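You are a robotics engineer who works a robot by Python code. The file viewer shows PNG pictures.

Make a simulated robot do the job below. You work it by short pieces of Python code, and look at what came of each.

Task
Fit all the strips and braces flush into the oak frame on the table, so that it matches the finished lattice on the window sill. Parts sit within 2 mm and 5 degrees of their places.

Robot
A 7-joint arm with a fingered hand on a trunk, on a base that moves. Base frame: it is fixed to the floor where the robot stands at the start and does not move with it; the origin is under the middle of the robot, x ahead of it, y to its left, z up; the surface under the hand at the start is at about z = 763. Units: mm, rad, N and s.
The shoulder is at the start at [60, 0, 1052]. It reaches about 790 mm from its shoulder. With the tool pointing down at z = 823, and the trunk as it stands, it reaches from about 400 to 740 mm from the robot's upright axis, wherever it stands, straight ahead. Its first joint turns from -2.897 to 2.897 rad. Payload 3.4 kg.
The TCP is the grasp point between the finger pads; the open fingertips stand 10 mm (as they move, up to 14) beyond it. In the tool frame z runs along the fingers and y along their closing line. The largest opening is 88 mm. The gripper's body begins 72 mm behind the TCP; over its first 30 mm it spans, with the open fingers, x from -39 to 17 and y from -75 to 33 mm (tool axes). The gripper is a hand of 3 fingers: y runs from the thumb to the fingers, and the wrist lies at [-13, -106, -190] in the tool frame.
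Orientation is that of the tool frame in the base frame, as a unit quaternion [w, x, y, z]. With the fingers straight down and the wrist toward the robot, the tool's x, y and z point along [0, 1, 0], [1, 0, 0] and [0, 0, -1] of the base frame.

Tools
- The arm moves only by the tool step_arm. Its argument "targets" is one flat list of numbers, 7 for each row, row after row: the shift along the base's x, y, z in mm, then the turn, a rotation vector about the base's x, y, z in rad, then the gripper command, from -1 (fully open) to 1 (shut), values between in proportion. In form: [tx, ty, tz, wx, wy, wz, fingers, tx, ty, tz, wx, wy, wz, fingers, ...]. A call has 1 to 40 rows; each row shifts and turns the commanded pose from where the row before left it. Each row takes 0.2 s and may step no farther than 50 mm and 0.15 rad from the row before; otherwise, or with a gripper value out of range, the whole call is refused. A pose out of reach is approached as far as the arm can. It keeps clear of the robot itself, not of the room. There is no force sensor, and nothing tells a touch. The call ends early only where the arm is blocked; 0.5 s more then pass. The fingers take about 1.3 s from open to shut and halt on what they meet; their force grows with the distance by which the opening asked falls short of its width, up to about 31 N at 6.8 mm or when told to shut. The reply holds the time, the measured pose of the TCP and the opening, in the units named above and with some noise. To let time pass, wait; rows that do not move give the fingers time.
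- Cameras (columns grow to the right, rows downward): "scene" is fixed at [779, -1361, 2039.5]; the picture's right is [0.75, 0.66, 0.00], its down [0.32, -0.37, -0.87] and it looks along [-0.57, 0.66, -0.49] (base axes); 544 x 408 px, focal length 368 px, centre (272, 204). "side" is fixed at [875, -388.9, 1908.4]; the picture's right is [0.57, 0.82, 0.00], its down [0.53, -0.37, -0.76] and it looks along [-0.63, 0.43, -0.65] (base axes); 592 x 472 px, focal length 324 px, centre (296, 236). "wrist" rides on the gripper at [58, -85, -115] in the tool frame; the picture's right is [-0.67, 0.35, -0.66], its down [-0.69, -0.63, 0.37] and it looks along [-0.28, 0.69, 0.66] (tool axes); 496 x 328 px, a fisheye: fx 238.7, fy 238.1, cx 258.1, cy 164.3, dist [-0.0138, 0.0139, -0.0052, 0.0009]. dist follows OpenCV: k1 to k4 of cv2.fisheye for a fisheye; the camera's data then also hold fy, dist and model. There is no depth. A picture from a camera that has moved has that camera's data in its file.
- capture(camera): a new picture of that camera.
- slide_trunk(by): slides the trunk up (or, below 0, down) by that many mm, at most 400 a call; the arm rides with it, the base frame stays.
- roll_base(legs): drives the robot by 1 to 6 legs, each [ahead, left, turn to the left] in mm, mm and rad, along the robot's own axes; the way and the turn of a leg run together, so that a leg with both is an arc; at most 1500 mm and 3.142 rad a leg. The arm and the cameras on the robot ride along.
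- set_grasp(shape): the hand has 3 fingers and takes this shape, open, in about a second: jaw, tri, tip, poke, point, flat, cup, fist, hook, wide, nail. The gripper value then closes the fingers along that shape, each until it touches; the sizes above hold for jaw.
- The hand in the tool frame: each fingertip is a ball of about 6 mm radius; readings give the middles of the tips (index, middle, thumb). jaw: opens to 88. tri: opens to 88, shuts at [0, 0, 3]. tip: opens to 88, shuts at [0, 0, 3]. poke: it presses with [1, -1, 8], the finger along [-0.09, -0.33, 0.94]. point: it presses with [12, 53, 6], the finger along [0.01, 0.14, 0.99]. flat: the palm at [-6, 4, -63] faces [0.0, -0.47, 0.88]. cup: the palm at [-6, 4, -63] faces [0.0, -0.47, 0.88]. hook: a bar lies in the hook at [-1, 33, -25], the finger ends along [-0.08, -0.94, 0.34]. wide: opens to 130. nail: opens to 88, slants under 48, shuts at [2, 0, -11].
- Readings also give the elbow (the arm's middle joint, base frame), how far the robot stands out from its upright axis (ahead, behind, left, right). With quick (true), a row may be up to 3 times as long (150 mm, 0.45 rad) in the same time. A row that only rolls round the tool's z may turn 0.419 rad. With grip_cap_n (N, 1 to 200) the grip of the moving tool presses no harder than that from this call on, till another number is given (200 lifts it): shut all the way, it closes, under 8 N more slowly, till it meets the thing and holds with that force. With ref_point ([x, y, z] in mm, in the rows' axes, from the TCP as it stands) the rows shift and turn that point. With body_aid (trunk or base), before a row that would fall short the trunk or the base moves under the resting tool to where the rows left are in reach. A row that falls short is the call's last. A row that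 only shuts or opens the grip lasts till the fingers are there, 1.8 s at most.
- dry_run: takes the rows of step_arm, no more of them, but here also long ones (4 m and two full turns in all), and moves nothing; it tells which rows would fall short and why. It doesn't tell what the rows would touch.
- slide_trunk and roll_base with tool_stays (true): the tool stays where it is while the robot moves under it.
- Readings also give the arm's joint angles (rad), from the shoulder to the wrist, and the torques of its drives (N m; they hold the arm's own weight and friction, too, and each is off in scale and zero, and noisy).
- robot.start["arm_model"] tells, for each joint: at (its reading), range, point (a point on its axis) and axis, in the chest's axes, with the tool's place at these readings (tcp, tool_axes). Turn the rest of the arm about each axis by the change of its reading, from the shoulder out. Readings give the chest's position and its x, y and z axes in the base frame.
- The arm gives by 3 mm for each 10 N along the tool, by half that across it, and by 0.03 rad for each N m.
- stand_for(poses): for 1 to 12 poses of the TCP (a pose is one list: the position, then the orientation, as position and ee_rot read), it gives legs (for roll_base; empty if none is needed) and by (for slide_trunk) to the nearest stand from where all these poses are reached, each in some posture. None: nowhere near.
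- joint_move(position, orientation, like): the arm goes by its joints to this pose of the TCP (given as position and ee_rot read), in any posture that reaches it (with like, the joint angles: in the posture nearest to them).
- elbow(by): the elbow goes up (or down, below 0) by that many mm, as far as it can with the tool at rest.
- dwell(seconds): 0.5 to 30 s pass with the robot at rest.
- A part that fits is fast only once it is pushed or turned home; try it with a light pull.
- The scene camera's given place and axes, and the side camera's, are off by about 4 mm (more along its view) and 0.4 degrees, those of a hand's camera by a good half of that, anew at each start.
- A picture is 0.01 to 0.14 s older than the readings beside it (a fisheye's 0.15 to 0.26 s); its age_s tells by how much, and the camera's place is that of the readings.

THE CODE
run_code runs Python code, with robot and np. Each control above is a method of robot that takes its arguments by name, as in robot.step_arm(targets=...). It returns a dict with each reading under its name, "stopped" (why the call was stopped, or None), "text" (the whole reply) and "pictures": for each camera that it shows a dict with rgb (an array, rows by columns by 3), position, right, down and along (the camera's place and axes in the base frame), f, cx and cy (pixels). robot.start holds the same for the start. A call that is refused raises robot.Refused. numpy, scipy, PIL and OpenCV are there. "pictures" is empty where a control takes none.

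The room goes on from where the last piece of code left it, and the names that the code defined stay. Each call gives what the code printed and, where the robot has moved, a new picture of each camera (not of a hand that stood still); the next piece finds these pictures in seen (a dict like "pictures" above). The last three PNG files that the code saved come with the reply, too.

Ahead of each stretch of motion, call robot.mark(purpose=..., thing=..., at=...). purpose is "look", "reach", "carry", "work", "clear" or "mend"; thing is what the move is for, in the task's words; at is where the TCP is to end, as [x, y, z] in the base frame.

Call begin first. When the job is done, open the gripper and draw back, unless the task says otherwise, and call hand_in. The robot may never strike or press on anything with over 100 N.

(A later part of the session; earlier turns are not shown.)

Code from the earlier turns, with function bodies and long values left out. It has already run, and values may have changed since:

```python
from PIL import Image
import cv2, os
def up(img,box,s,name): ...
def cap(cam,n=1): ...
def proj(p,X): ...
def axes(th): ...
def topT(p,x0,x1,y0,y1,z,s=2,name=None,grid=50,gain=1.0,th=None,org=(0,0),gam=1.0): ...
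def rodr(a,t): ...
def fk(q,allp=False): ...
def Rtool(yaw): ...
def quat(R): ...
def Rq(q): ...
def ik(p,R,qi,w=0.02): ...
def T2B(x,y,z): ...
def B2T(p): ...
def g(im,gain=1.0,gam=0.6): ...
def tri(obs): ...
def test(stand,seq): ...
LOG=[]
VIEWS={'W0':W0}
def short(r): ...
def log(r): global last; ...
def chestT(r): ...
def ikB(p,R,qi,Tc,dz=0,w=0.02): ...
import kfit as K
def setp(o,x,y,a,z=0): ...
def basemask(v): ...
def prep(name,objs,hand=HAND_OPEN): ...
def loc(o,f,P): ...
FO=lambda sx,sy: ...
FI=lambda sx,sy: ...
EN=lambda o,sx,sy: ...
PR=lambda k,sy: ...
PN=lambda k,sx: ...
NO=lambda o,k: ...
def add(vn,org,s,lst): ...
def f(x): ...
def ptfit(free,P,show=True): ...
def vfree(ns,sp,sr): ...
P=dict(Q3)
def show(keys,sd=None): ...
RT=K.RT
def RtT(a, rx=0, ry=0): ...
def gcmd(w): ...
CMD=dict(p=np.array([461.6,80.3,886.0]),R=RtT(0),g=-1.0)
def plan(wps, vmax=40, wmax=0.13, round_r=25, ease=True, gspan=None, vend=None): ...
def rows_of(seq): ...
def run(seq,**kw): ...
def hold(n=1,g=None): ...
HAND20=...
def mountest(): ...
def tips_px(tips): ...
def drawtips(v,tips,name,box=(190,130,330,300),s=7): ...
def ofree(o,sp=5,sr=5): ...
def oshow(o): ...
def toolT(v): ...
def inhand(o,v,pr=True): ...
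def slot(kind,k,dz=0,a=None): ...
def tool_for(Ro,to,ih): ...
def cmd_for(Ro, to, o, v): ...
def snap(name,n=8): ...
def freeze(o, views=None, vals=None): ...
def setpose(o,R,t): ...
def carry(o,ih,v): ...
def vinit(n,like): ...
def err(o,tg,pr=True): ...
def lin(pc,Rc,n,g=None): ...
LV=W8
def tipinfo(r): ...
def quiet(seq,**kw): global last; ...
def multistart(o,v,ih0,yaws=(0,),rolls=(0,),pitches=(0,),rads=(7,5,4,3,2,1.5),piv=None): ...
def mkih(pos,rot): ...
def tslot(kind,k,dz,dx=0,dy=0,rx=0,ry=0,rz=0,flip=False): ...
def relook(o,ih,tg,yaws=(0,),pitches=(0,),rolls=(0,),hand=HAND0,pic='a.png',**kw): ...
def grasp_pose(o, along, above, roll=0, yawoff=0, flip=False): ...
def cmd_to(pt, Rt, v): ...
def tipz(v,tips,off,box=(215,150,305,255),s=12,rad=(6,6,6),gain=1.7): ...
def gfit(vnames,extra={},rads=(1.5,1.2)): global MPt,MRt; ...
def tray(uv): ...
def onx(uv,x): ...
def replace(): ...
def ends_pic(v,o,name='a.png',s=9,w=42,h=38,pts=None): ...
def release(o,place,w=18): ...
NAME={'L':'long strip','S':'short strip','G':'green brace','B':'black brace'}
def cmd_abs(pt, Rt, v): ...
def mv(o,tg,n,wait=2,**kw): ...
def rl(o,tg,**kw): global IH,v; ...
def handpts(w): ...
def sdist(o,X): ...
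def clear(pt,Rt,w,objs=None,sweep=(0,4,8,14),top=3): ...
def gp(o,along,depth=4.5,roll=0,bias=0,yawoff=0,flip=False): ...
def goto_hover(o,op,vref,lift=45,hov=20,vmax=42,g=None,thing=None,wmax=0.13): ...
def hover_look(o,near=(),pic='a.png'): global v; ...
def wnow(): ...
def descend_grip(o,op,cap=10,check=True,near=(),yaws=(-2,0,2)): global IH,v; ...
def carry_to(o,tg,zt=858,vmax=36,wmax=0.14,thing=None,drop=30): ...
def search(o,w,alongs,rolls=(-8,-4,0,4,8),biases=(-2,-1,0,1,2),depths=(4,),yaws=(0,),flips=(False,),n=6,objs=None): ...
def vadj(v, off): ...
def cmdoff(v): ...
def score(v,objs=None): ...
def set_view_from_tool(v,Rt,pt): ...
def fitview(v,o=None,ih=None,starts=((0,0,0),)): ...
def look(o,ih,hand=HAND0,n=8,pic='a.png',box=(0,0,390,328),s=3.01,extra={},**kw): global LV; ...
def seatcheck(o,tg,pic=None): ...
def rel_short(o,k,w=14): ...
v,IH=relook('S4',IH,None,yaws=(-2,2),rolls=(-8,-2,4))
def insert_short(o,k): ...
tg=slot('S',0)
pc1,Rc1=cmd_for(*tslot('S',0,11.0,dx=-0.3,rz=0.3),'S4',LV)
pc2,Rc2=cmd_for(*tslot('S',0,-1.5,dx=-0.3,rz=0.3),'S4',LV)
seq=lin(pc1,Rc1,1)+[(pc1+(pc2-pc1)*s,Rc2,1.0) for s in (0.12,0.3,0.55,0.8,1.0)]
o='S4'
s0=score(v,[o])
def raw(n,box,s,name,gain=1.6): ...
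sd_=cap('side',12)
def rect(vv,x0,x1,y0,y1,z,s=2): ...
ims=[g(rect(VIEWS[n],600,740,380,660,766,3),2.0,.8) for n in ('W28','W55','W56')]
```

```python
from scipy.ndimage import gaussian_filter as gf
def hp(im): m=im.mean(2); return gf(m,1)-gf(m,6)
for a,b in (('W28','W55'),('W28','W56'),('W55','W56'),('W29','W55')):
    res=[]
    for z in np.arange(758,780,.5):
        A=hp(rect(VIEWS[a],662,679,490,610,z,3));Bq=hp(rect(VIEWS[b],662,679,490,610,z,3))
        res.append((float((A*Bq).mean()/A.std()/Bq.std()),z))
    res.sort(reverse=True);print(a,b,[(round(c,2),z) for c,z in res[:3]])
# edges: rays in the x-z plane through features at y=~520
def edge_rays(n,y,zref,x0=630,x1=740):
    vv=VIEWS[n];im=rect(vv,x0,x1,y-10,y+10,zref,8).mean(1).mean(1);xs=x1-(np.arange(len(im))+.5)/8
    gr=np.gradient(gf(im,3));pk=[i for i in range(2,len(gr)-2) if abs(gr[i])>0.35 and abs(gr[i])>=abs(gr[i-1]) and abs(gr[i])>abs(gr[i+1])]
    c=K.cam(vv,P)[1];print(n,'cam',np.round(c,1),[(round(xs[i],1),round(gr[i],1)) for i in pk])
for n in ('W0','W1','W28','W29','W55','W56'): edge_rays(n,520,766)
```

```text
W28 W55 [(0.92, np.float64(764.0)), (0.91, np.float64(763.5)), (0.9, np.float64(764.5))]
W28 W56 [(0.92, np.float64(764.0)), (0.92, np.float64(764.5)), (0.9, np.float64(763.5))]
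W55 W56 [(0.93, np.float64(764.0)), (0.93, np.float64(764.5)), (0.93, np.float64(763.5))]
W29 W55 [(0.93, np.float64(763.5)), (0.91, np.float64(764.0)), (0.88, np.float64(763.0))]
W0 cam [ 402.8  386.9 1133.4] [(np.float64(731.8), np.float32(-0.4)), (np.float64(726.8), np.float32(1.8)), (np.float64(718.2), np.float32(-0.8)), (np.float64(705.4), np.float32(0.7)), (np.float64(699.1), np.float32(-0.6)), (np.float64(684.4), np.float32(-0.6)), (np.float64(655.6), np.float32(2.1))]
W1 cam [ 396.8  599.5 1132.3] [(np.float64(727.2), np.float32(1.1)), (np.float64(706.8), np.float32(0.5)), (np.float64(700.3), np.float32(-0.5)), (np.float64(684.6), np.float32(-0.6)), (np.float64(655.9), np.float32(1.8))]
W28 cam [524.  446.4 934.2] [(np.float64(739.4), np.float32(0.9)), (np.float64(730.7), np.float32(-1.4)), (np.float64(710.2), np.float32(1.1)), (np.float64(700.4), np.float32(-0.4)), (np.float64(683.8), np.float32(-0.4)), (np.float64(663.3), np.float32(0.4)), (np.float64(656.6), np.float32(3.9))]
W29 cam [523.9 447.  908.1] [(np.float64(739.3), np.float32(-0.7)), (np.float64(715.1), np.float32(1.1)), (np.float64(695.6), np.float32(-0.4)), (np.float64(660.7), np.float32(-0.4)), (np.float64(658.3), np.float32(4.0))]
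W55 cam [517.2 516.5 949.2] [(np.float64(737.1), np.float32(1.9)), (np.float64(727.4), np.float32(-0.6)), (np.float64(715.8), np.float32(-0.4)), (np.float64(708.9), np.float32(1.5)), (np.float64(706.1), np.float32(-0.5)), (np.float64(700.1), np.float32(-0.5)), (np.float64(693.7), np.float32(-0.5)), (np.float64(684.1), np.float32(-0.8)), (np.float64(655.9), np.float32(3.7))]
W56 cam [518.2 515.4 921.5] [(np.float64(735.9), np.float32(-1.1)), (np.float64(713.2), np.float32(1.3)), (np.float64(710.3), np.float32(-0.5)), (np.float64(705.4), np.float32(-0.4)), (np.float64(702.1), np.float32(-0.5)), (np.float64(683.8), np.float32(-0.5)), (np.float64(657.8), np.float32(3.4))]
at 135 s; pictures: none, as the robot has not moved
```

```python
for r in LOG:
    if 'fingertips' in r and r['width']>9: print(r['time_s'],r['width'],r['fingertips'])
print(NAME, last.keys())
# plan the S5 approach
def s5frame():
    a=np.radians(P['S5.a']);ex=np.array([np.cos(a),np.sin(a),0]);ey=np.array([-np.sin(a),np.cos(a),0])
    R,t=K.pose('S5',P);return ex,ey,t
ex5,ey5,t5=s5frame();print(t5,K.pose('S5',P)[0].round(2))
Rt5=K.rv([0,0,np.radians(P['S5.a'])])@K.rv([0,np.radians(17),0])@Rtool(0);print(Rt5.round(3))
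ball=np.array([0,19,4.])
pc=t5+ey5*-19+ex5*3.3;pc[2]=775;pc=pc-Rt5@ball;print(pc)
seq=plan([(CMD['p']+[0,0,40],None,None),(pc+[0,0,60],Rt5,gcmd(26)),(pc,Rt5,None)],vmax=42)
print(robot.dry_run(targets=rows_of(seq))['text'])
```

```text
1.7 87.4 [[5.1, 49.2, 3.0], [-8.4, 49.7, 3.1], [0.2, -50.0, 0.4]]
4.7 87.4 [[5.1, 49.2, 3.0], [-8.4, 49.7, 3.1], [0.2, -50.0, 0.4]]
6.7 87.4 [[5.1, 49.2, 3.0], [-8.4, 49.7, 3.1], [0.2, -50.0, 0.4]]
8.6 19.1 [[4.9, 10.2, 1.6], [-8.7, 14.7, 2.3], [1.2, -9.9, 0.7]]
9.1 19.6 [[5.2, 16.0, 2.9], [-9.0, 15.7, 3.6], [0.0, -16.0, 1.6]]
9.7 20.2 [[5.2, 16.0, 2.9], [-9.0, 15.7, 3.6], [-0.2, -16.6, 1.9]]
11.4 20.2 [[5.2, 16.0, 2.9], [-9.0, 15.7, 3.6], [-0.2, -16.6, 1.9]]
13.1 9.2 [[3.9, 9.0, 1.5], [-10.1, 8.6, 1.7], [1.5, -5.0, 0.3]]
22.4 10.5 [[4.9, 6.3, 1.2], [-8.1, 9.8, 3.1], [-4.1, -8.4, 0.4]]
38.5 19.8 [[5.9, 15.5, 2.9], [-9.3, 16.6, 3.3], [0.3, -15.3, 1.6]]
41.9 19.8 [[5.9, 15.5, 2.9], [-9.3, 16.6, 3.3], [0.3, -15.3, 1.6]]
43.3 19.8 [[5.9, 15.5, 2.9], [-9.3, 16.6, 3.3], [0.3, -15.3, 1.6]]
57.6 15.8 [[4.9, 13.1, 3.1], [-9.0, 12.9, 3.2], [0.3, -13.0, 2.0]]
59.8 16.7 [[4.9, 13.1, 3.1], [-9.2, 13.5, 3.1], [1.1, -14.0, 2.3]]
61.1 16.7 [[4.9, 13.1, 3.1], [-9.2, 13.5, 3.1], [1.1, -14.0, 2.3]]
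68.2 14.4 [[4.1, 14.5, 3.8], [-10.9, 13.9, 2.8], [-0.4, -16.7, 2.2]]
70.3 14.7 [[5.0, 14.3, 3.3], [-10.9, 13.9, 2.8], [0.7, -14.7, 3.2]]
72.2 14.7 [[5.0, 14.3, 3.3], [-10.9, 13.9, 2.8], [0.7, -14.7, 3.2]]
81.8 18.6 [[5.0, 15.1, 2.8], [-10.5, 14.9, 3.8], [0.3, -16.3, 1.4]]
85.5 17.4 [[4.9, 14.3, 4.5], [-8.6, 15.5, 3.5], [0.2, -14.1, 1.6]]
87.1 17.4 [[4.9, 14.3, 4.5], [-8.6, 15.5, 3.5], [0.2, -14.1, 1.6]]
99.4 14.6 [[4.9, 13.9, 2.3], [-8.8, 14.1, 3.1], [-0.6, -15.5, 3.4]]
100.5 14.7 [[5.0, 14.4, 5.0], [-8.8, 14.1, 3.1], [-0.6, -15.5, 3.4]]
104.9 13.0 [[5.0, 13.2, 4.1], [-9.1, 13.1, 3.0], [0.1, -14.1, 3.6]]
106.3 13.0 [[5.0, 13.2, 4.1], [-9.1, 13.1, 3.0], [0.1, -14.1, 3.6]]
117.5 11.8 [[5.9, 12.2, 3.5], [-9.2, 13.3, 4.2], [0.7, -15.1, 3.6]]
121.3 15.2 [[4.5, 13.3, 4.1], [-9.2, 13.3, 4.2], [-0.4, -13.1, 2.2]]
122.7 15.2 [[4.5, 13.3, 4.1], [-9.2, 13.3, 4.2], [-0.4, -13.1, 2.2]]
{'L': 'long strip', 'S': 'short strip', 'G': 'green brace', 'B': 'black brace'} dict_keys(['stopped', 'text', 'time_s', 'position', 'ee_rot', 'width', 'shape', 'fingertips', 'joint angles', 'joint torques', 'elbow', "joints allow a turn about the tool's z of", 'trunk travel left (down, up)', 'robot x, y, heading', 'stands out', 'chest position', 'chest axes', 'pictures'])
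[654.211 271.127 782.357] [[ 0.   -0.03  1.  ]
 [ 0.    1.    0.03]
 [-1.    0.    0.  ]]
[[-0.034  0.956 -0.292]
 [ 0.999  0.032 -0.01 ]
 [ 0.    -0.292 -0.956]]
[641.162 251.674 784.38 ]
every row is in reach
fingertips at the last pose, as now bent (base frame): [[534.0, 444.0, 779.0], [540.0, 432.0, 779.0], [522.0, 435.0, 785.0]]
at 135 s; pictures: scene, wrist, side
```

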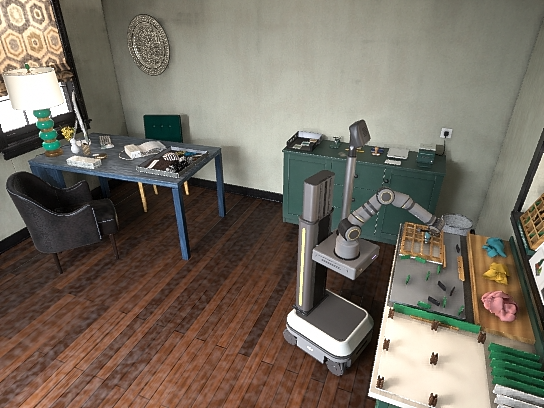

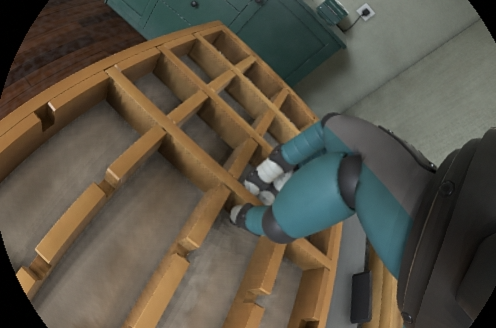

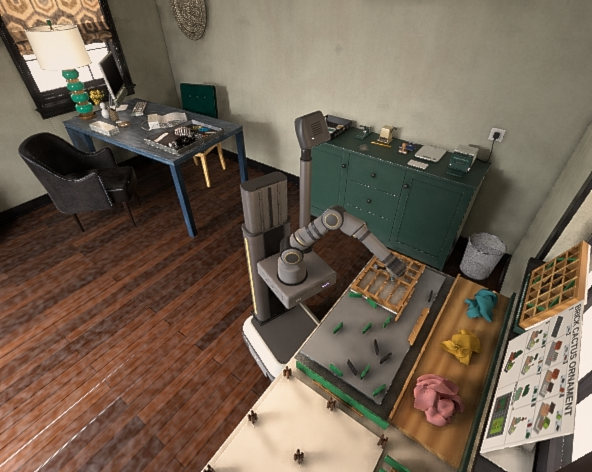

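```python
rel_short('S4',0)
ball=np.array([0,19,3.2])
def ballpose(dx,z,tilt=17,along=-19,b=None):
    # tool pose with the finger balls dx beyond S5's far edge, at height z
    R=K.rv([0,0,np.radians(A5)])@K.rv([0,np.radians(tilt),0])@Rtool(0)
    p=t5+ey5*along+ex5*dx;p[2]=z
    return p-R@(ball if b is None else b),R
A5=P['S5.a']
pt,Rt=ballpose(10,801)
pc,Rc=cmd_to(pt,Rt,VIEWS['W33']);print(pc-pt)
pc=pt+[0,0,.5];Rc=Rt
p0=CMD['p'].copy();d=pc-p0;d[2]=0;u=d/np.linalg.norm(d)
a=p0+u*15;a[2]=848;b=pc-u*20;b[2]=842
seq=plan([(p0+[0,0,22],None,None),(a,None,None),(b,Rc,gcmd(26)),(pc,Rc,None)],vmax=42,round_r=15)
print(robot.dry_run(targets=rows_of(seq))['text'][:200])
robot.mark(purpose='mend',thing='short strip that tipped over',at=[float(x) for x in T2B(*ballpose(3.3,775)[0])])
r=run(seq+[seq[-1]]*2);tipinfo(r);last=r
v=look(None,None,hand=HAND20,s=3.01,pic='a.png',extra={'S5.x':1.5,'S5.y':1.5,'S5.a':1,'S5.z':.5,'S3.x':1,'S3.y':1,'S3.a':1});oshow('S5');oshow('S3')
```

```text
t 136.7 w 14.7 [[4.8, 12.2, 2.8], [-8.4, 13.2, 3.8], [0.4, -12.1, 1.6]] yaw 4.3 sep 24.6 thumb along 4.1
[-0.885 -1.598 -0.272]
every row is in reach
fingertips at the last pose, as now bent (base frame): [[546.0, 448.0, 802.0], [551.0, 435.0, 802.0], [525.0, 435.0, 810.0]]
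t 140.6 T [647.4 252.2 806.7] rot deg [-5.58 15.99  2.07] w 27.1 stopped None
  q [-0.709, 1.162, -0.956, 0.691, 0.92, 1.196, -0.209] tau [0.79, -13.02, -2.3, -3.03, 0.23, -0.22, 0.06] chest [-70.6, 201.7, 921.9]
  read-cmd [-0.2  0.3 -3.4] [-0.05 -0.07  0.15] rows 19
t 140.6 w 27.1 [[4.9, 18.5, 3.4], [-8.9, 19.5, 2.9], [0.1, -18.8, 1.8]] yaw 4.1 sep 37.5 thumb along 4.8
W65 view scores [727, 298, 278] cmd-true [ 1.5 -2.8 -1. ] [ 0.  -0.1 -0.1]
W65 n 920 med|r| 0.14 | 
S5 {'x': 654.42, 'y': 271.39, 'z': -17.21, 'a': 1.91, 'rx': 0, 'ry': 90}
S3 {'x': 559.28, 'y': 326.22, 'z': 0, 'a': 1.82, 'rx': 0.0, 'ry': 0}
at 141 s; pictures: scene, wrist, side, a.png
```

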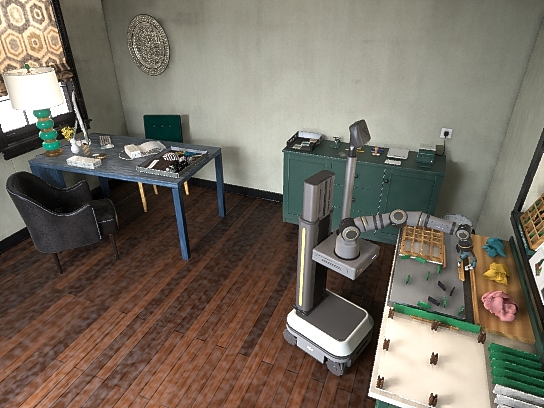

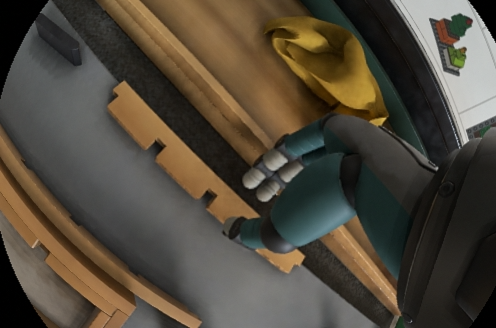

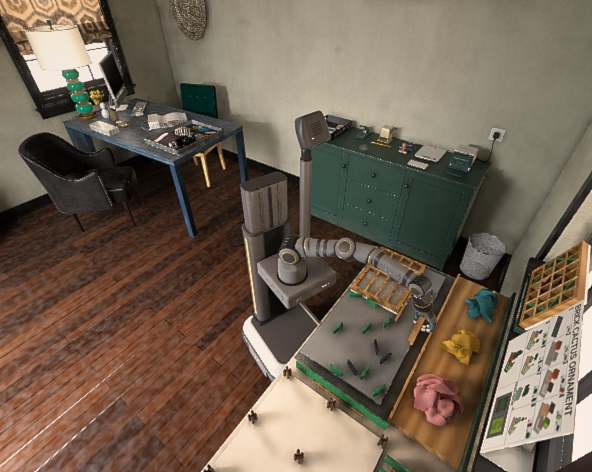

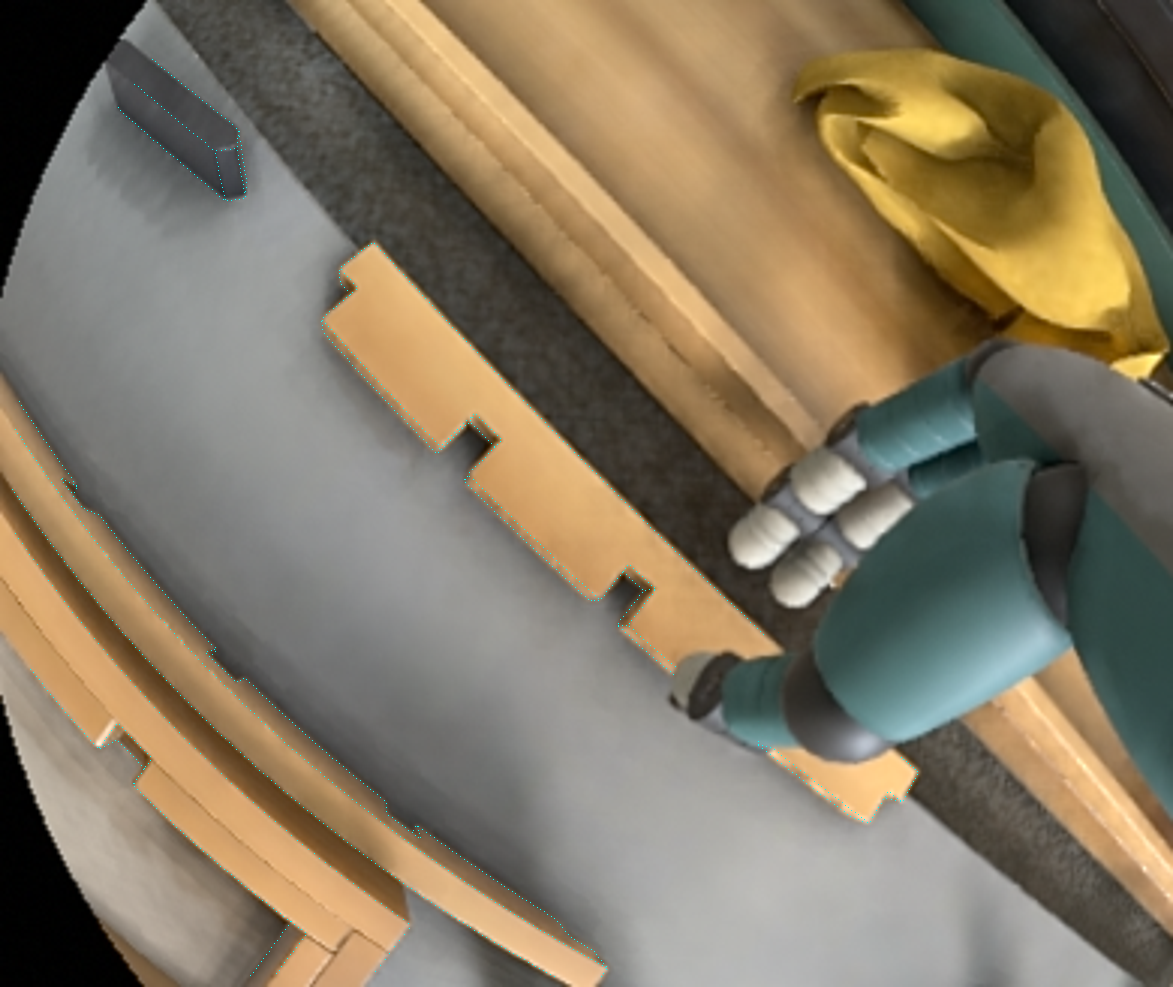

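```python
def drawhand(v,w,name='a.png',box=(200,120,330,270),s=8):
    Rt,pt=toolT(v);im=np.array(Image.fromarray(g(v['rgb'],1.7,.8).astype(np.uint8)).crop(box).resize(((box[2]-box[0])*s,(box[3]-box[1])*s),Image.BICUBIC))
    Rc,c=K.cam(v,P)
    for i,(nm,cen,r) in enumerate(handpts(w)):
        if i%14 not in (0,6,10,13): continue
        X=pt+Rt@cen;d=X-c;d/=np.linalg.norm(d);e1=np.cross(d,[0,0,1.]);e1/=np.linalg.norm(e1);e2=np.cross(d,e1)
        an=np.linspace(0,2*np.pi,40);uv=K.pj(v,P,X+r*(np.cos(an)[:,None]*e1+np.sin(an)[:,None]*e2))
        cv2.polylines(im,[np.round((uv+.5-box[:2])*s).astype(np.int32)],True,(255,0,255),1)
    Image.fromarray(im).save(name)
drawhand(v,26)
print(toolT(v)[1],CMD['p'])
# board edge and rim in this view
def edge_rays(n,y,zref,x0=630,x1=740):
    vv=VIEWS[n];im=rect(vv,x0,x1,y-6,y+6,zref,8).mean(1).mean(1);xs=x1-(np.arange(len(im))+.5)/8
    gr=np.gradient(gf(im,3));pk=[i for i in range(2,len(gr)-2) if abs(gr[i])>0.6 and abs(gr[i])>=abs(gr[i-1]) and abs(gr[i])>abs(gr[i+1])]
    print(n,y,zref,[(round(float(xs[i]),1),round(float(gr[i]),1)) for i in pk])
edge_rays('W65',390,778.4,630,670);edge_rays('W65',140,778.4,630,670);edge_rays('W65',320,764,670,700);edge_rays('W65',320,802.4,680,710)
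```

```text
[646.28  255.029 811.669] [647.624 251.893 810.115]
W65 390 778.4 [(649.4, 3.7)]
W65 140 778.4 [(653.6, 4.4)]
W65 320 764 [(690.7, -3.0), (688.8, 0.6)]
W65 320 802.4 [(702.2, -0.6), (700.3, -0.7), (698.3, 4.4), (690.7, -3.1), (683.4, -0.6), (681.7, 1.2)]
at 141 s; pictures: a.png
```

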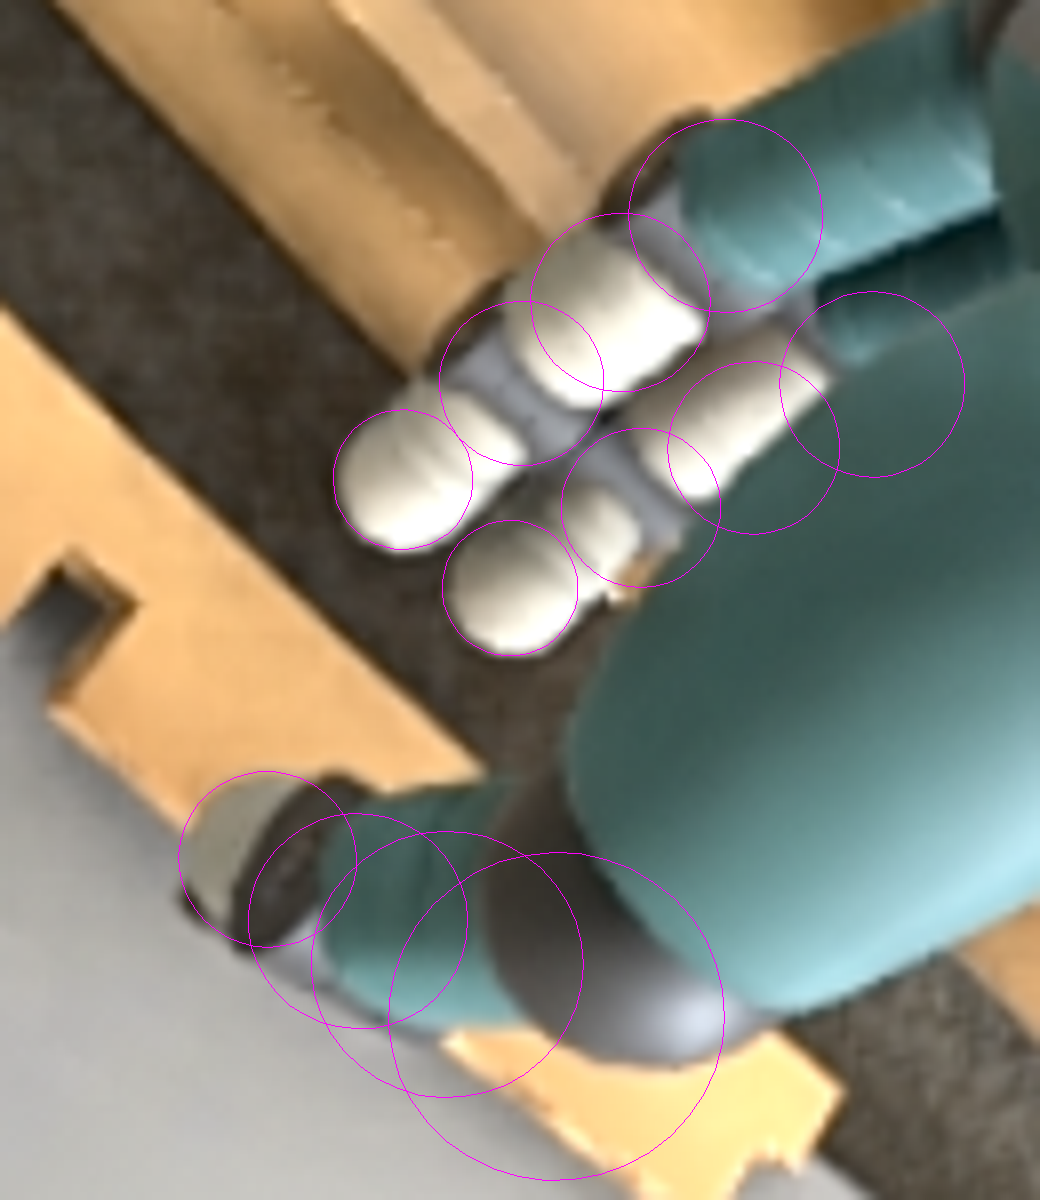

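```python
ex5,ey5,t5=s5frame();A5=P['S5.a']
def bseq(pts,vref):
    out=[]
    for q in pts:
        pt,Rt=ballpose(*q);pc,Rc=cmd_to(pt,Rt,vref);out.append((pc,Rc,CMD['g']))
    return out
def ballnow(v):
    Rt,pt=toolT(v);b=pt+Rt@ball;th=pt+Rt@[0,-19,1.8];print('ball dx %.2f z %.2f along %.1f | thumb dx %.2f z %.2f'%((b-t5)@ex5,b[2],(b-t5)@ey5,(th-t5)@ex5,th[2]));return (b-t5)@ex5,b[2]
ballnow(v)
seq=bseq([(8.4,798),(8.4,791),(8.3,784),(7.8,779),(6.6,776)],v)
r=run(seq+[seq[-1]]*2);tipinfo(r);last=r
v=look(None,None,hand=HAND20,s=3.01,pic='a.png',extra={'S5.x':.5,'S5.y':.5,'S5.a':.3});oshow('S5');ballnow(v)
```

```text
ball dx 8.54 z 803.03 along -16.0 | thumb dx -27.37 z 815.53
t 142.6 T [646.3 249.2 792.3] rot deg [-5.08 13.91  1.44] w 26.5 stopped None
  q [-0.759, 1.145, -0.944, 0.822, 0.925, 1.087, -0.255] tau [0.96, -4.22, 0.16, -0.06, 0.25, -1.16, 0.06] chest [-74.7, 201.4, 921.8]
  read-cmd [0.6 0.3 9.2] [-0.38 -2.11 -0.27] rows 7
t 142.6 w 26.5 [[4.9, 18.5, 3.4], [-9.5, 16.1, 1.9], [0.1, -18.8, 1.8]] yaw -9.5 sep 36.0 thumb along -3.6
W66 view scores [654, 653, 368] cmd-true [-0.5 -2.2 -8.9] [0.6 1.7 0.1]
W66 n 863 med|r| 0.14 | 
S5 {'x': 654.13, 'y': 271.65, 'z': -17.21, 'a': 1.79, 'rx': 0, 'ry': 90}
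ball dx 8.58 z 783.47 along -20.0 | thumb dx -27.71 z 794.85
at 143 s; pictures: scene, wrist, side, a.png
```

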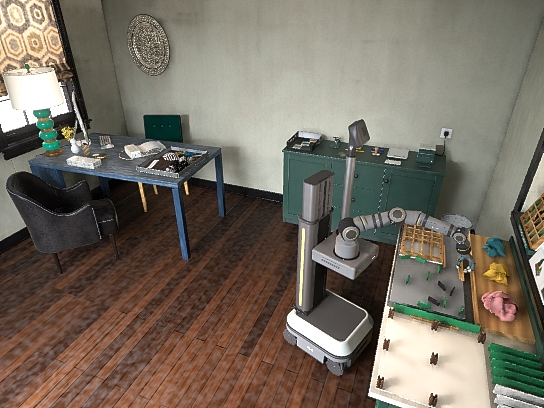

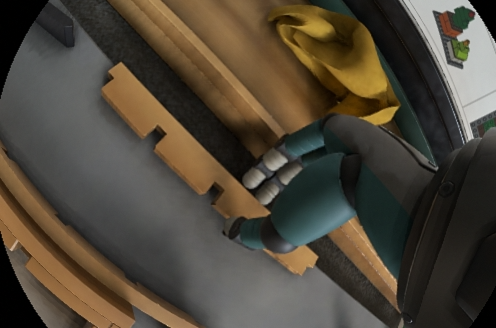

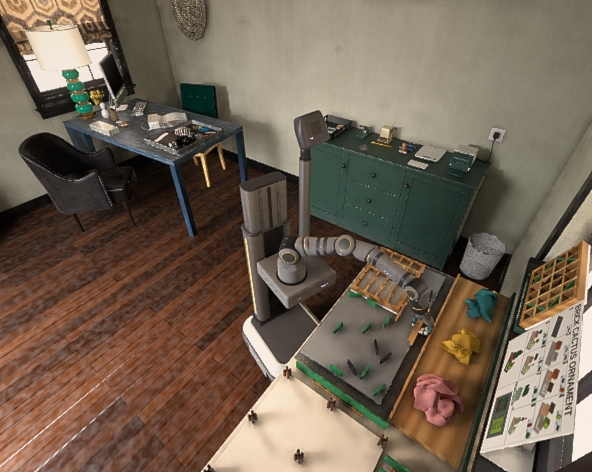

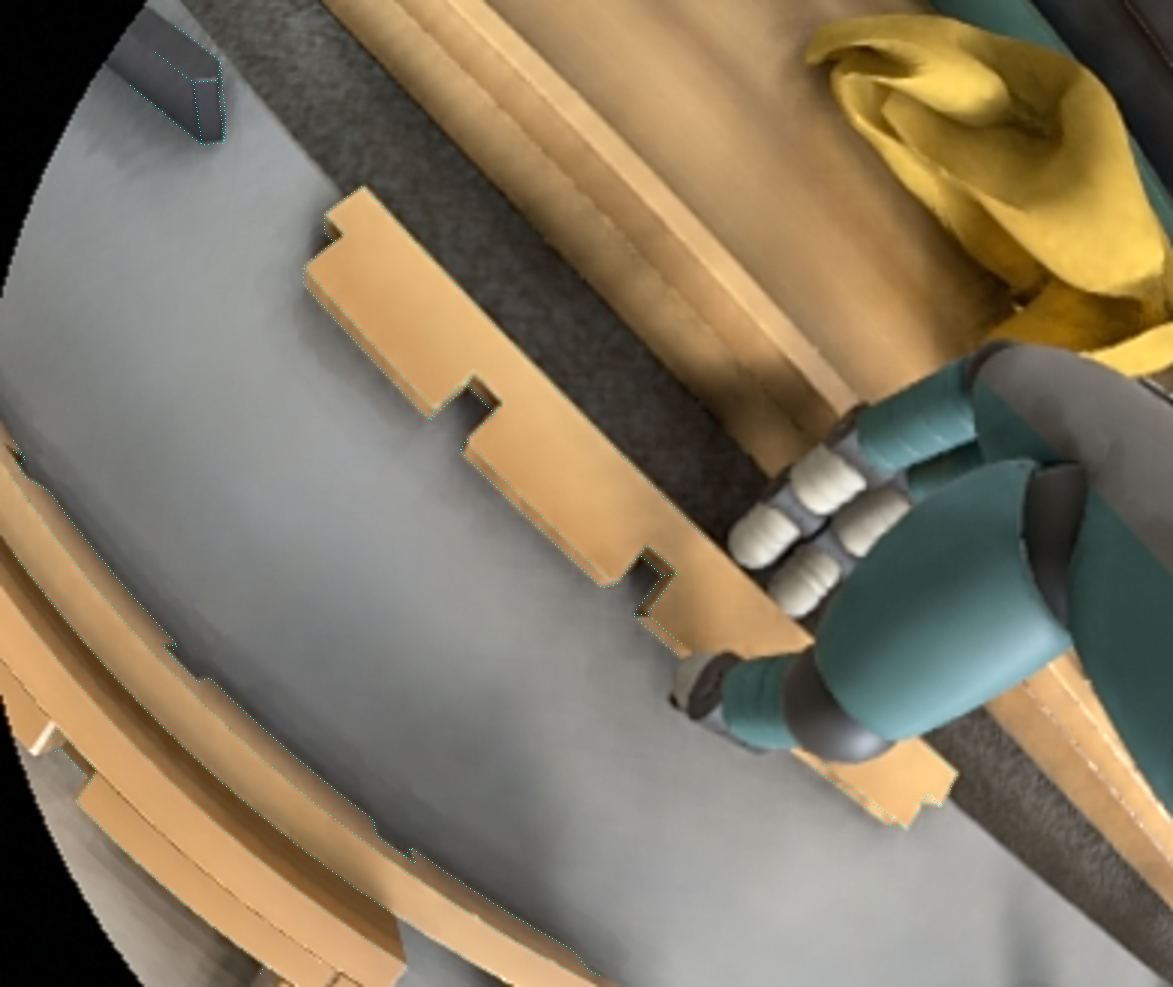

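```python
edge_rays('W66',320,764,670,700);edge_rays('W66',320,802.4,680,710)
ex5,ey5,t5=s5frame();A5=P['S5.a']-3
def bcmd(dx,z,tilt,w,vref,along=-19):
    pt,Rt=ballpose(dx,z,tilt,along,np.array([0,w/2+6,3.2]));pc,Rc=cmd_to(pt,Rt,vref);return (pc,Rc,gcmd(w))
V65=VIEWS['W65']
seq=[bcmd(*q,V65) for q in [(7,784,15.5,26),(6,793,13,26),(5,797,11,34),(6,798,10,42),(7.5,798,10,48)]]
robot.mark(purpose='mend',thing='short strip that tipped over',at=[float(x) for x in T2B(*bcmd(3.8,774.5,10,48,V65)[0])])
r=run(seq+[seq[-1]]*3);tipinfo(r);last=r
ball=np.array([0,30,3.2])
def ballnow(v,w=48):
    Rt,pt=toolT(v);b=pt+Rt@[0,w/2+6,3.2];th=pt+Rt@[0,-w/2-6,1.5];print('ball dx %.2f z %.2f along %.1f | thumb dx %.2f z %.2f'%((b-t5)@ex5,b[2],(b-t5)@ey5,(th-t5)@ex5,th[2]));return (b-t5)@ex5,b[2]
v=look(None,None,hand=HAND20,s=3.01,pic='a.png',extra={'S5.x':.5,'S5.y':.5,'S5.a':.3});oshow('S5');ballnow(v);drawhand(v,48,'b.png',(190,110,330,290),6)
```

```text
W66 320 764 [(690.3, -1.8)]
W66 320 802.4 [(699.6, -0.8), (697.6, 3.7), (690.2, -3.4)]
t 144.4 T [634.5 251.4 803.8] rot deg [-3.19  9.27 -1.6 ] w 47.9 stopped None
  q [-0.93, 1.023, -1.021, 1.126, 0.976, 0.937, -0.319] tau [0.91, -11.34, -3.47, -3.47, 0.17, -0.17, 0.08] chest [-70.9, 202.7, 922.5]
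  read-cmd [-0.   1.1 -1. ] [-0.43 -0.1  -0.24] rows 8
t 144.4 w 47.9 [[4.8, 29.1, 2.7], [-9.3, 29.7, 2.9], [0.0, -30.2, 2.5]] yaw 2.4 sep 59.5 thumb along 4.8
W67 view scores [536, 536, 535] cmd-true [ 0.  -1.2  0.1] [ 0.3 -0.1  0.1]
W67 n 685 med|r| 0.15 | 
S5 {'x': 653.87, 'y': 271.5, 'z': -17.21, 'a': 1.66, 'rx': 0, 'ry': 90}
ball dx 8.68 z 796.13 along -21.2 | thumb dx -49.99 z 808.35
at 144 s; pictures: scene, wrist, side, a.png, b.png
```

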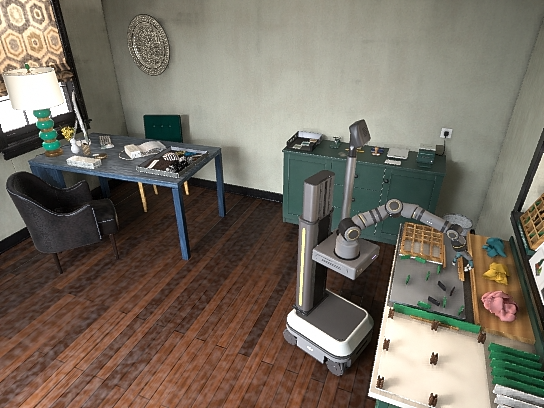

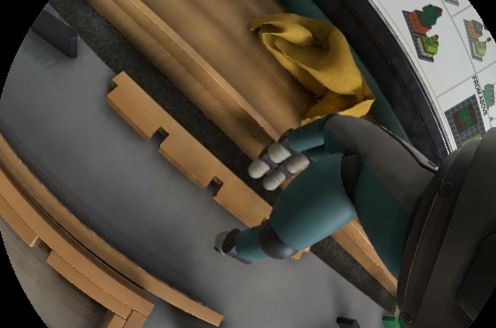

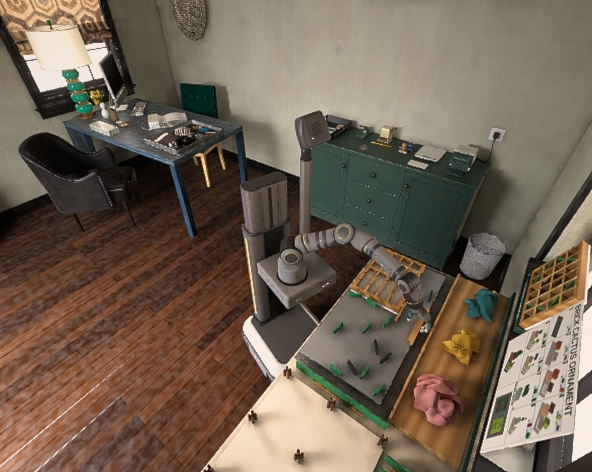

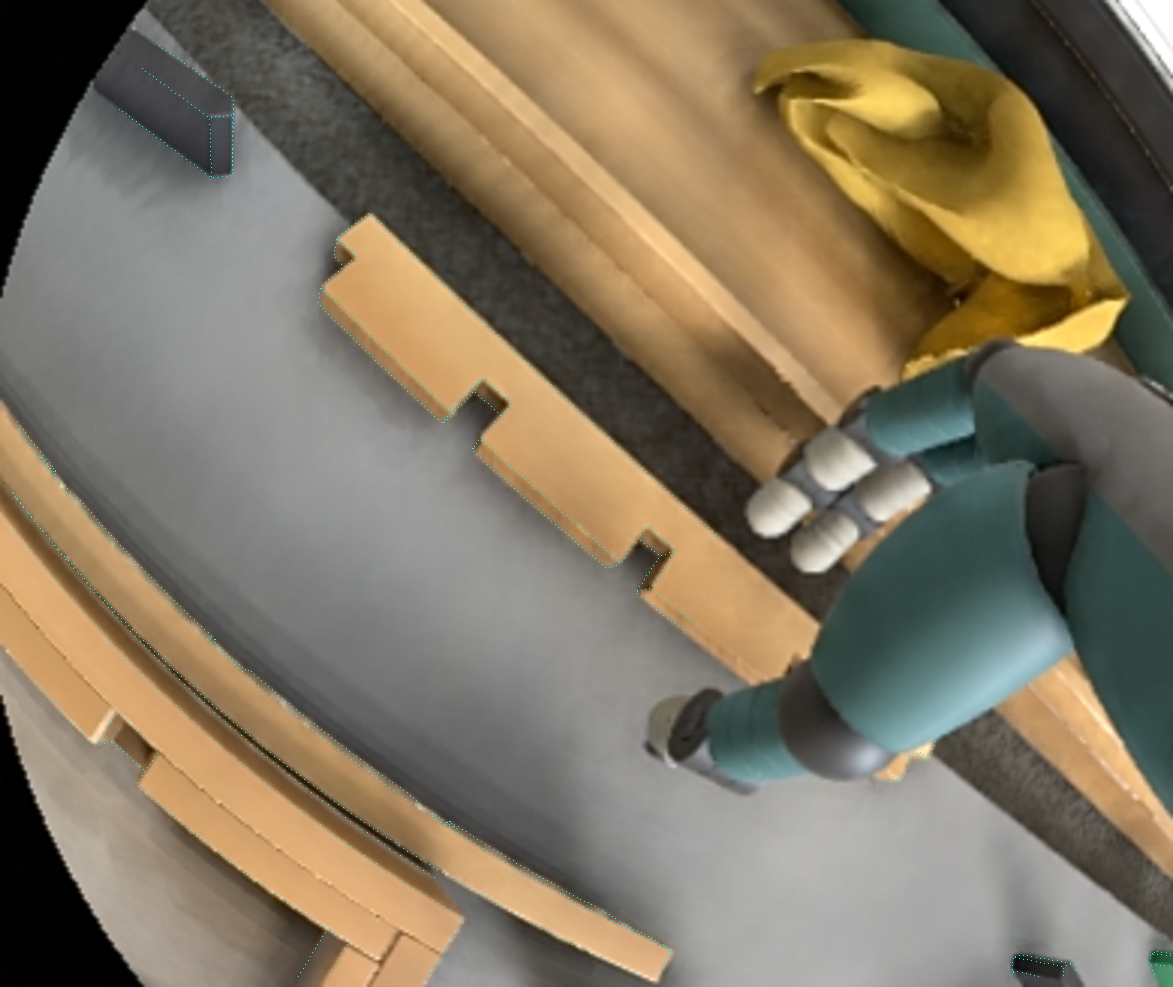

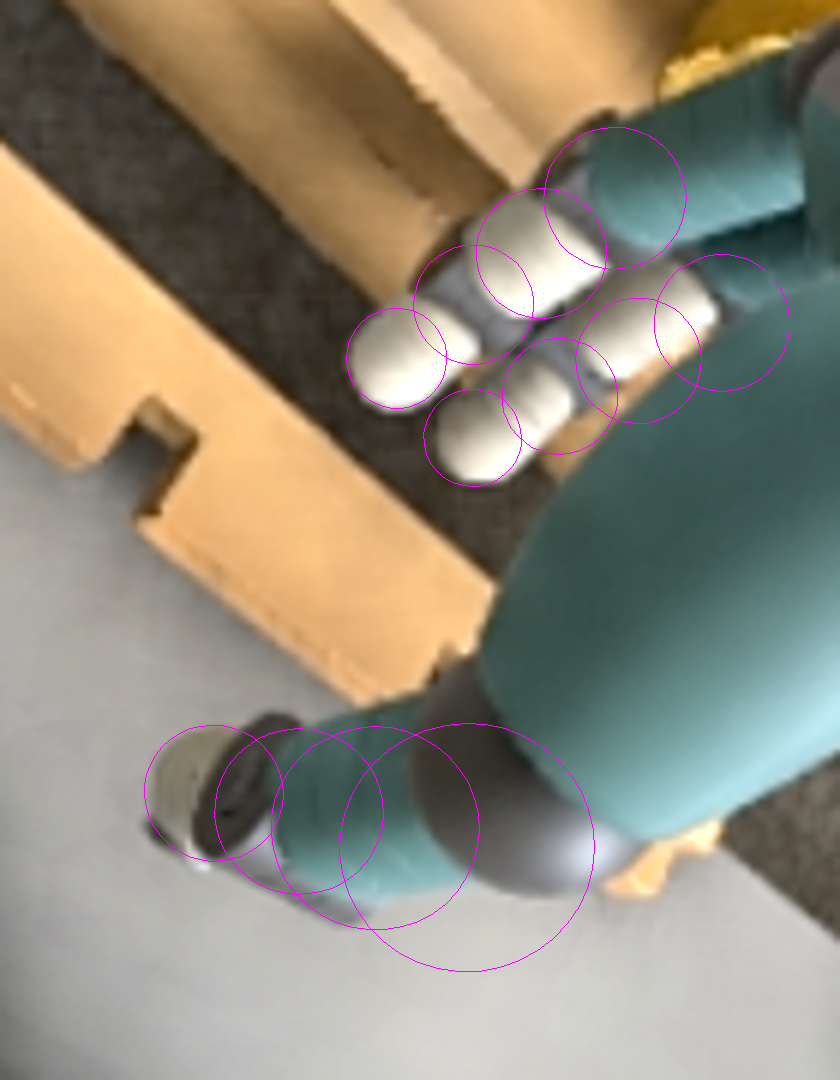

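```python
for nm,uv,xs in (('mid tip',(478/6+189.5,432/6+109.5),(-9.3,)),('mid DIP',(575/6+189.5,368/6+109.5),(-9.3,-11)),('mid PIP',(722/6+189.5,285/6+109.5),(-9.3,-12,-14)),('ix tip',(397/6+189.5,358/6+109.5),(4.9,)),('ix DIP',(465/6+189.5,290/6+109.5),(4.9,6.5)),('ix PIP',(592/6+189.5,178/6+109.5),(4.9,7,9))):
    print(nm,[onx(uv,x) for x in xs])
up(g(v['rgb'],1.7,.8),(235,105,335,205),11,'a.png')
sd_=cap('side',16);sc_=cap('scene',16)
a=np.array(Image.fromarray(g(sd_['rgb'],1.5,.8).astype(np.uint8)).crop((385,275,455,345)).resize((700,700),Image.BICUBIC));b=np.array(Image.fromarray(g(sc_['rgb'],1.5,.8).astype(np.uint8)).crop((435,225,495,285)).resize((700,700),Image.BICUBIC))
Image.fromarray(np.hstack([a,b])).save('b.png')
```

```text
mid tip [(array([-9.3, 31.2,  3.1]), np.float64(176.6))]
mid DIP [(array([ -9.3,  35.6, -11.6]), np.float64(170.4)), (array([-11. ,  38.8,  -9. ]), np.float64(174.9))]
mid PIP [(array([ -9.3,  38.3, -33.2]), np.float64(160.8)), (array([-12. ,  43.5, -29.9]), np.float64(167.5)), (array([-14. ,  47.3, -27.5]), np.float64(172.5))]
ix tip [(array([ 4.9, 30.5,  3.5]), np.float64(171.7))]
ix DIP [(array([ 4.9, 39. , -4.4]), np.float64(172.5)), (array([ 6.5, 35. , -7.8]), np.float64(167.0))]
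ix PIP [(array([  4.9,  50.6, -21.2]), np.float64(171.7)), (array([  7. ,  44.9, -25. ]), np.float64(164.5)), (array([  9. ,  39.5, -28.6]), np.float64(157.7))]
at 144 s; pictures: a.png, b.png
```

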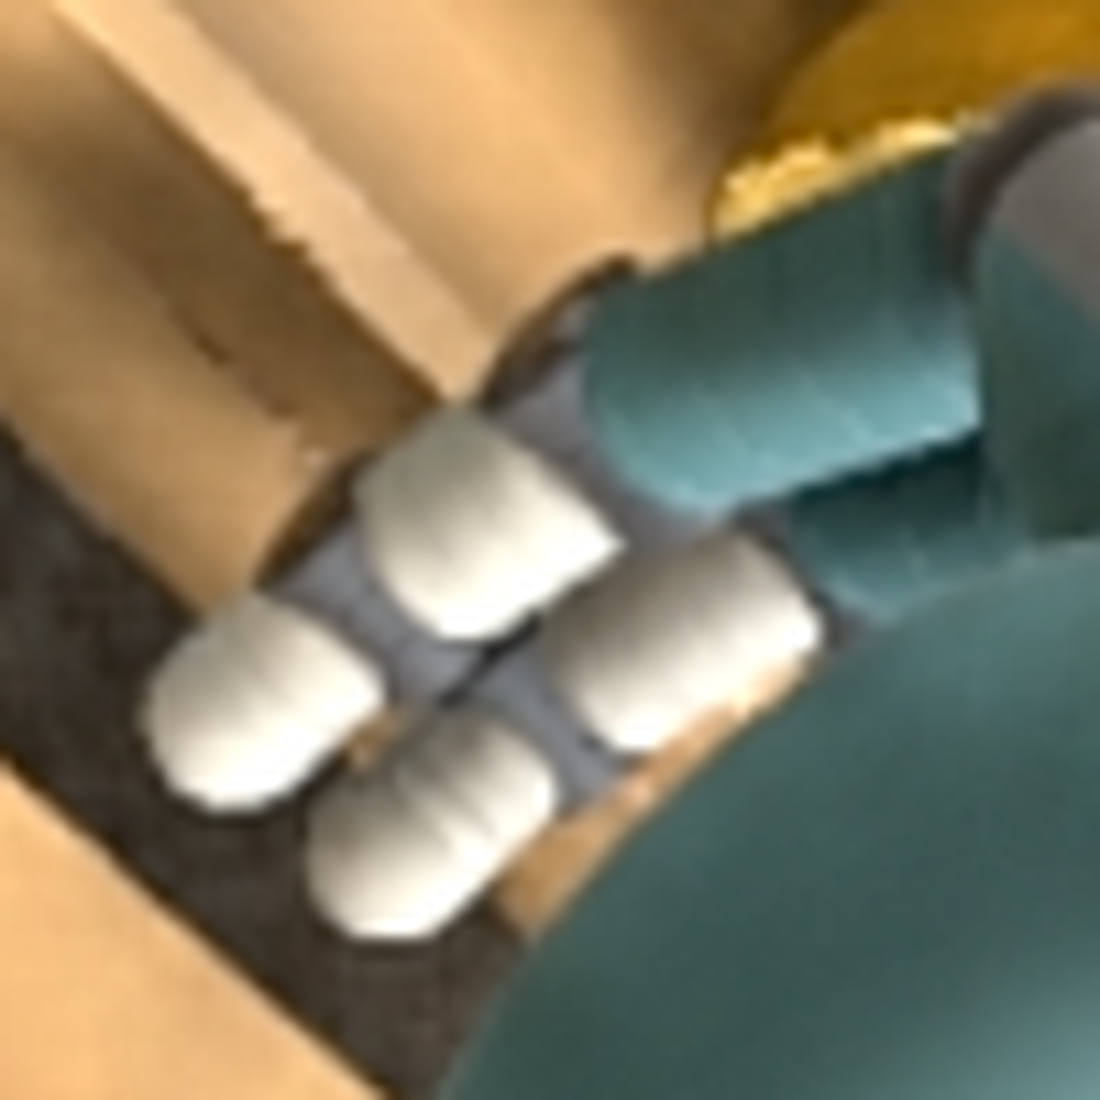

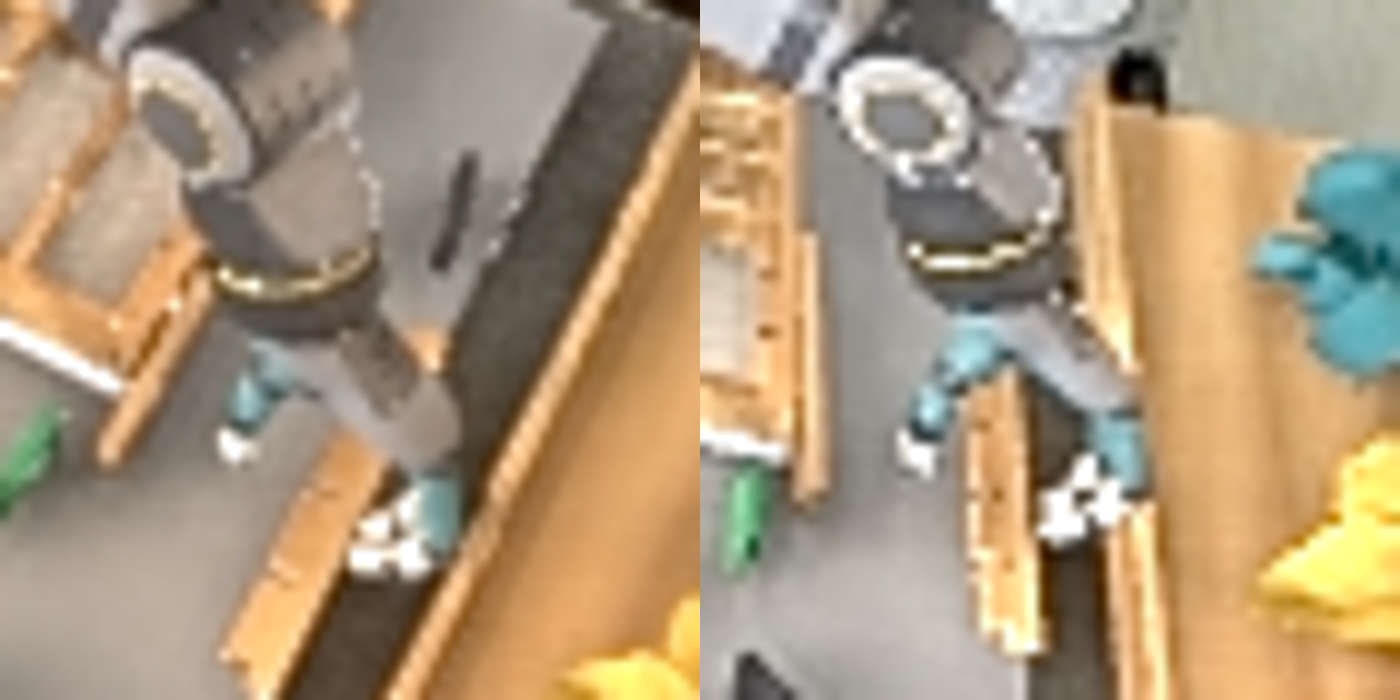

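```python
Rt,pt=toolT(v)
def side_rect(p,xoff=-10,s=7):
    ys=np.arange(-70,90,1/s);zs=np.arange(-90,30,1/s)
    X=pt+xoff*Rt[:,0]+ys[None,:,None]*Rt[:,1]+zs[:,None,None]*Rt[:,2]
    uv=proj(p,X@RT.T).astype(np.float32)
    im=cv2.remap(np.asarray(p['rgb'],np.float32),uv[...,0],uv[...,1],cv2.INTER_CUBIC);im=g(im,1.2,.9).astype(np.uint8).copy()
    for y in range(-60,90,10):
        for z in range(-80,30,10): cv2.circle(im,(int((y+70)*s),int((z+90)*s)),2,(255,0,255),-1)
        cv2.putText(im,str(y),(int((y+70)*s)-8,12),0,.4,(0,0,0),1)
    for z in range(-80,30,10): cv2.putText(im,str(z),(2,int((z+90)*s)+4),0,.4,(0,0,0),1)
    for c in ((30,3),(-30,2)): cv2.circle(im,(int((c[0]+70)*s),int((c[1]+90)*s)),6*s,(255,0,0),1)
    return im
Image.fromarray(side_rect(sc_)).save('a.png');Image.fromarray(side_rect(sd_)).save('b.png')
```

```text
at 144 s; pictures: a.png, b.png
```

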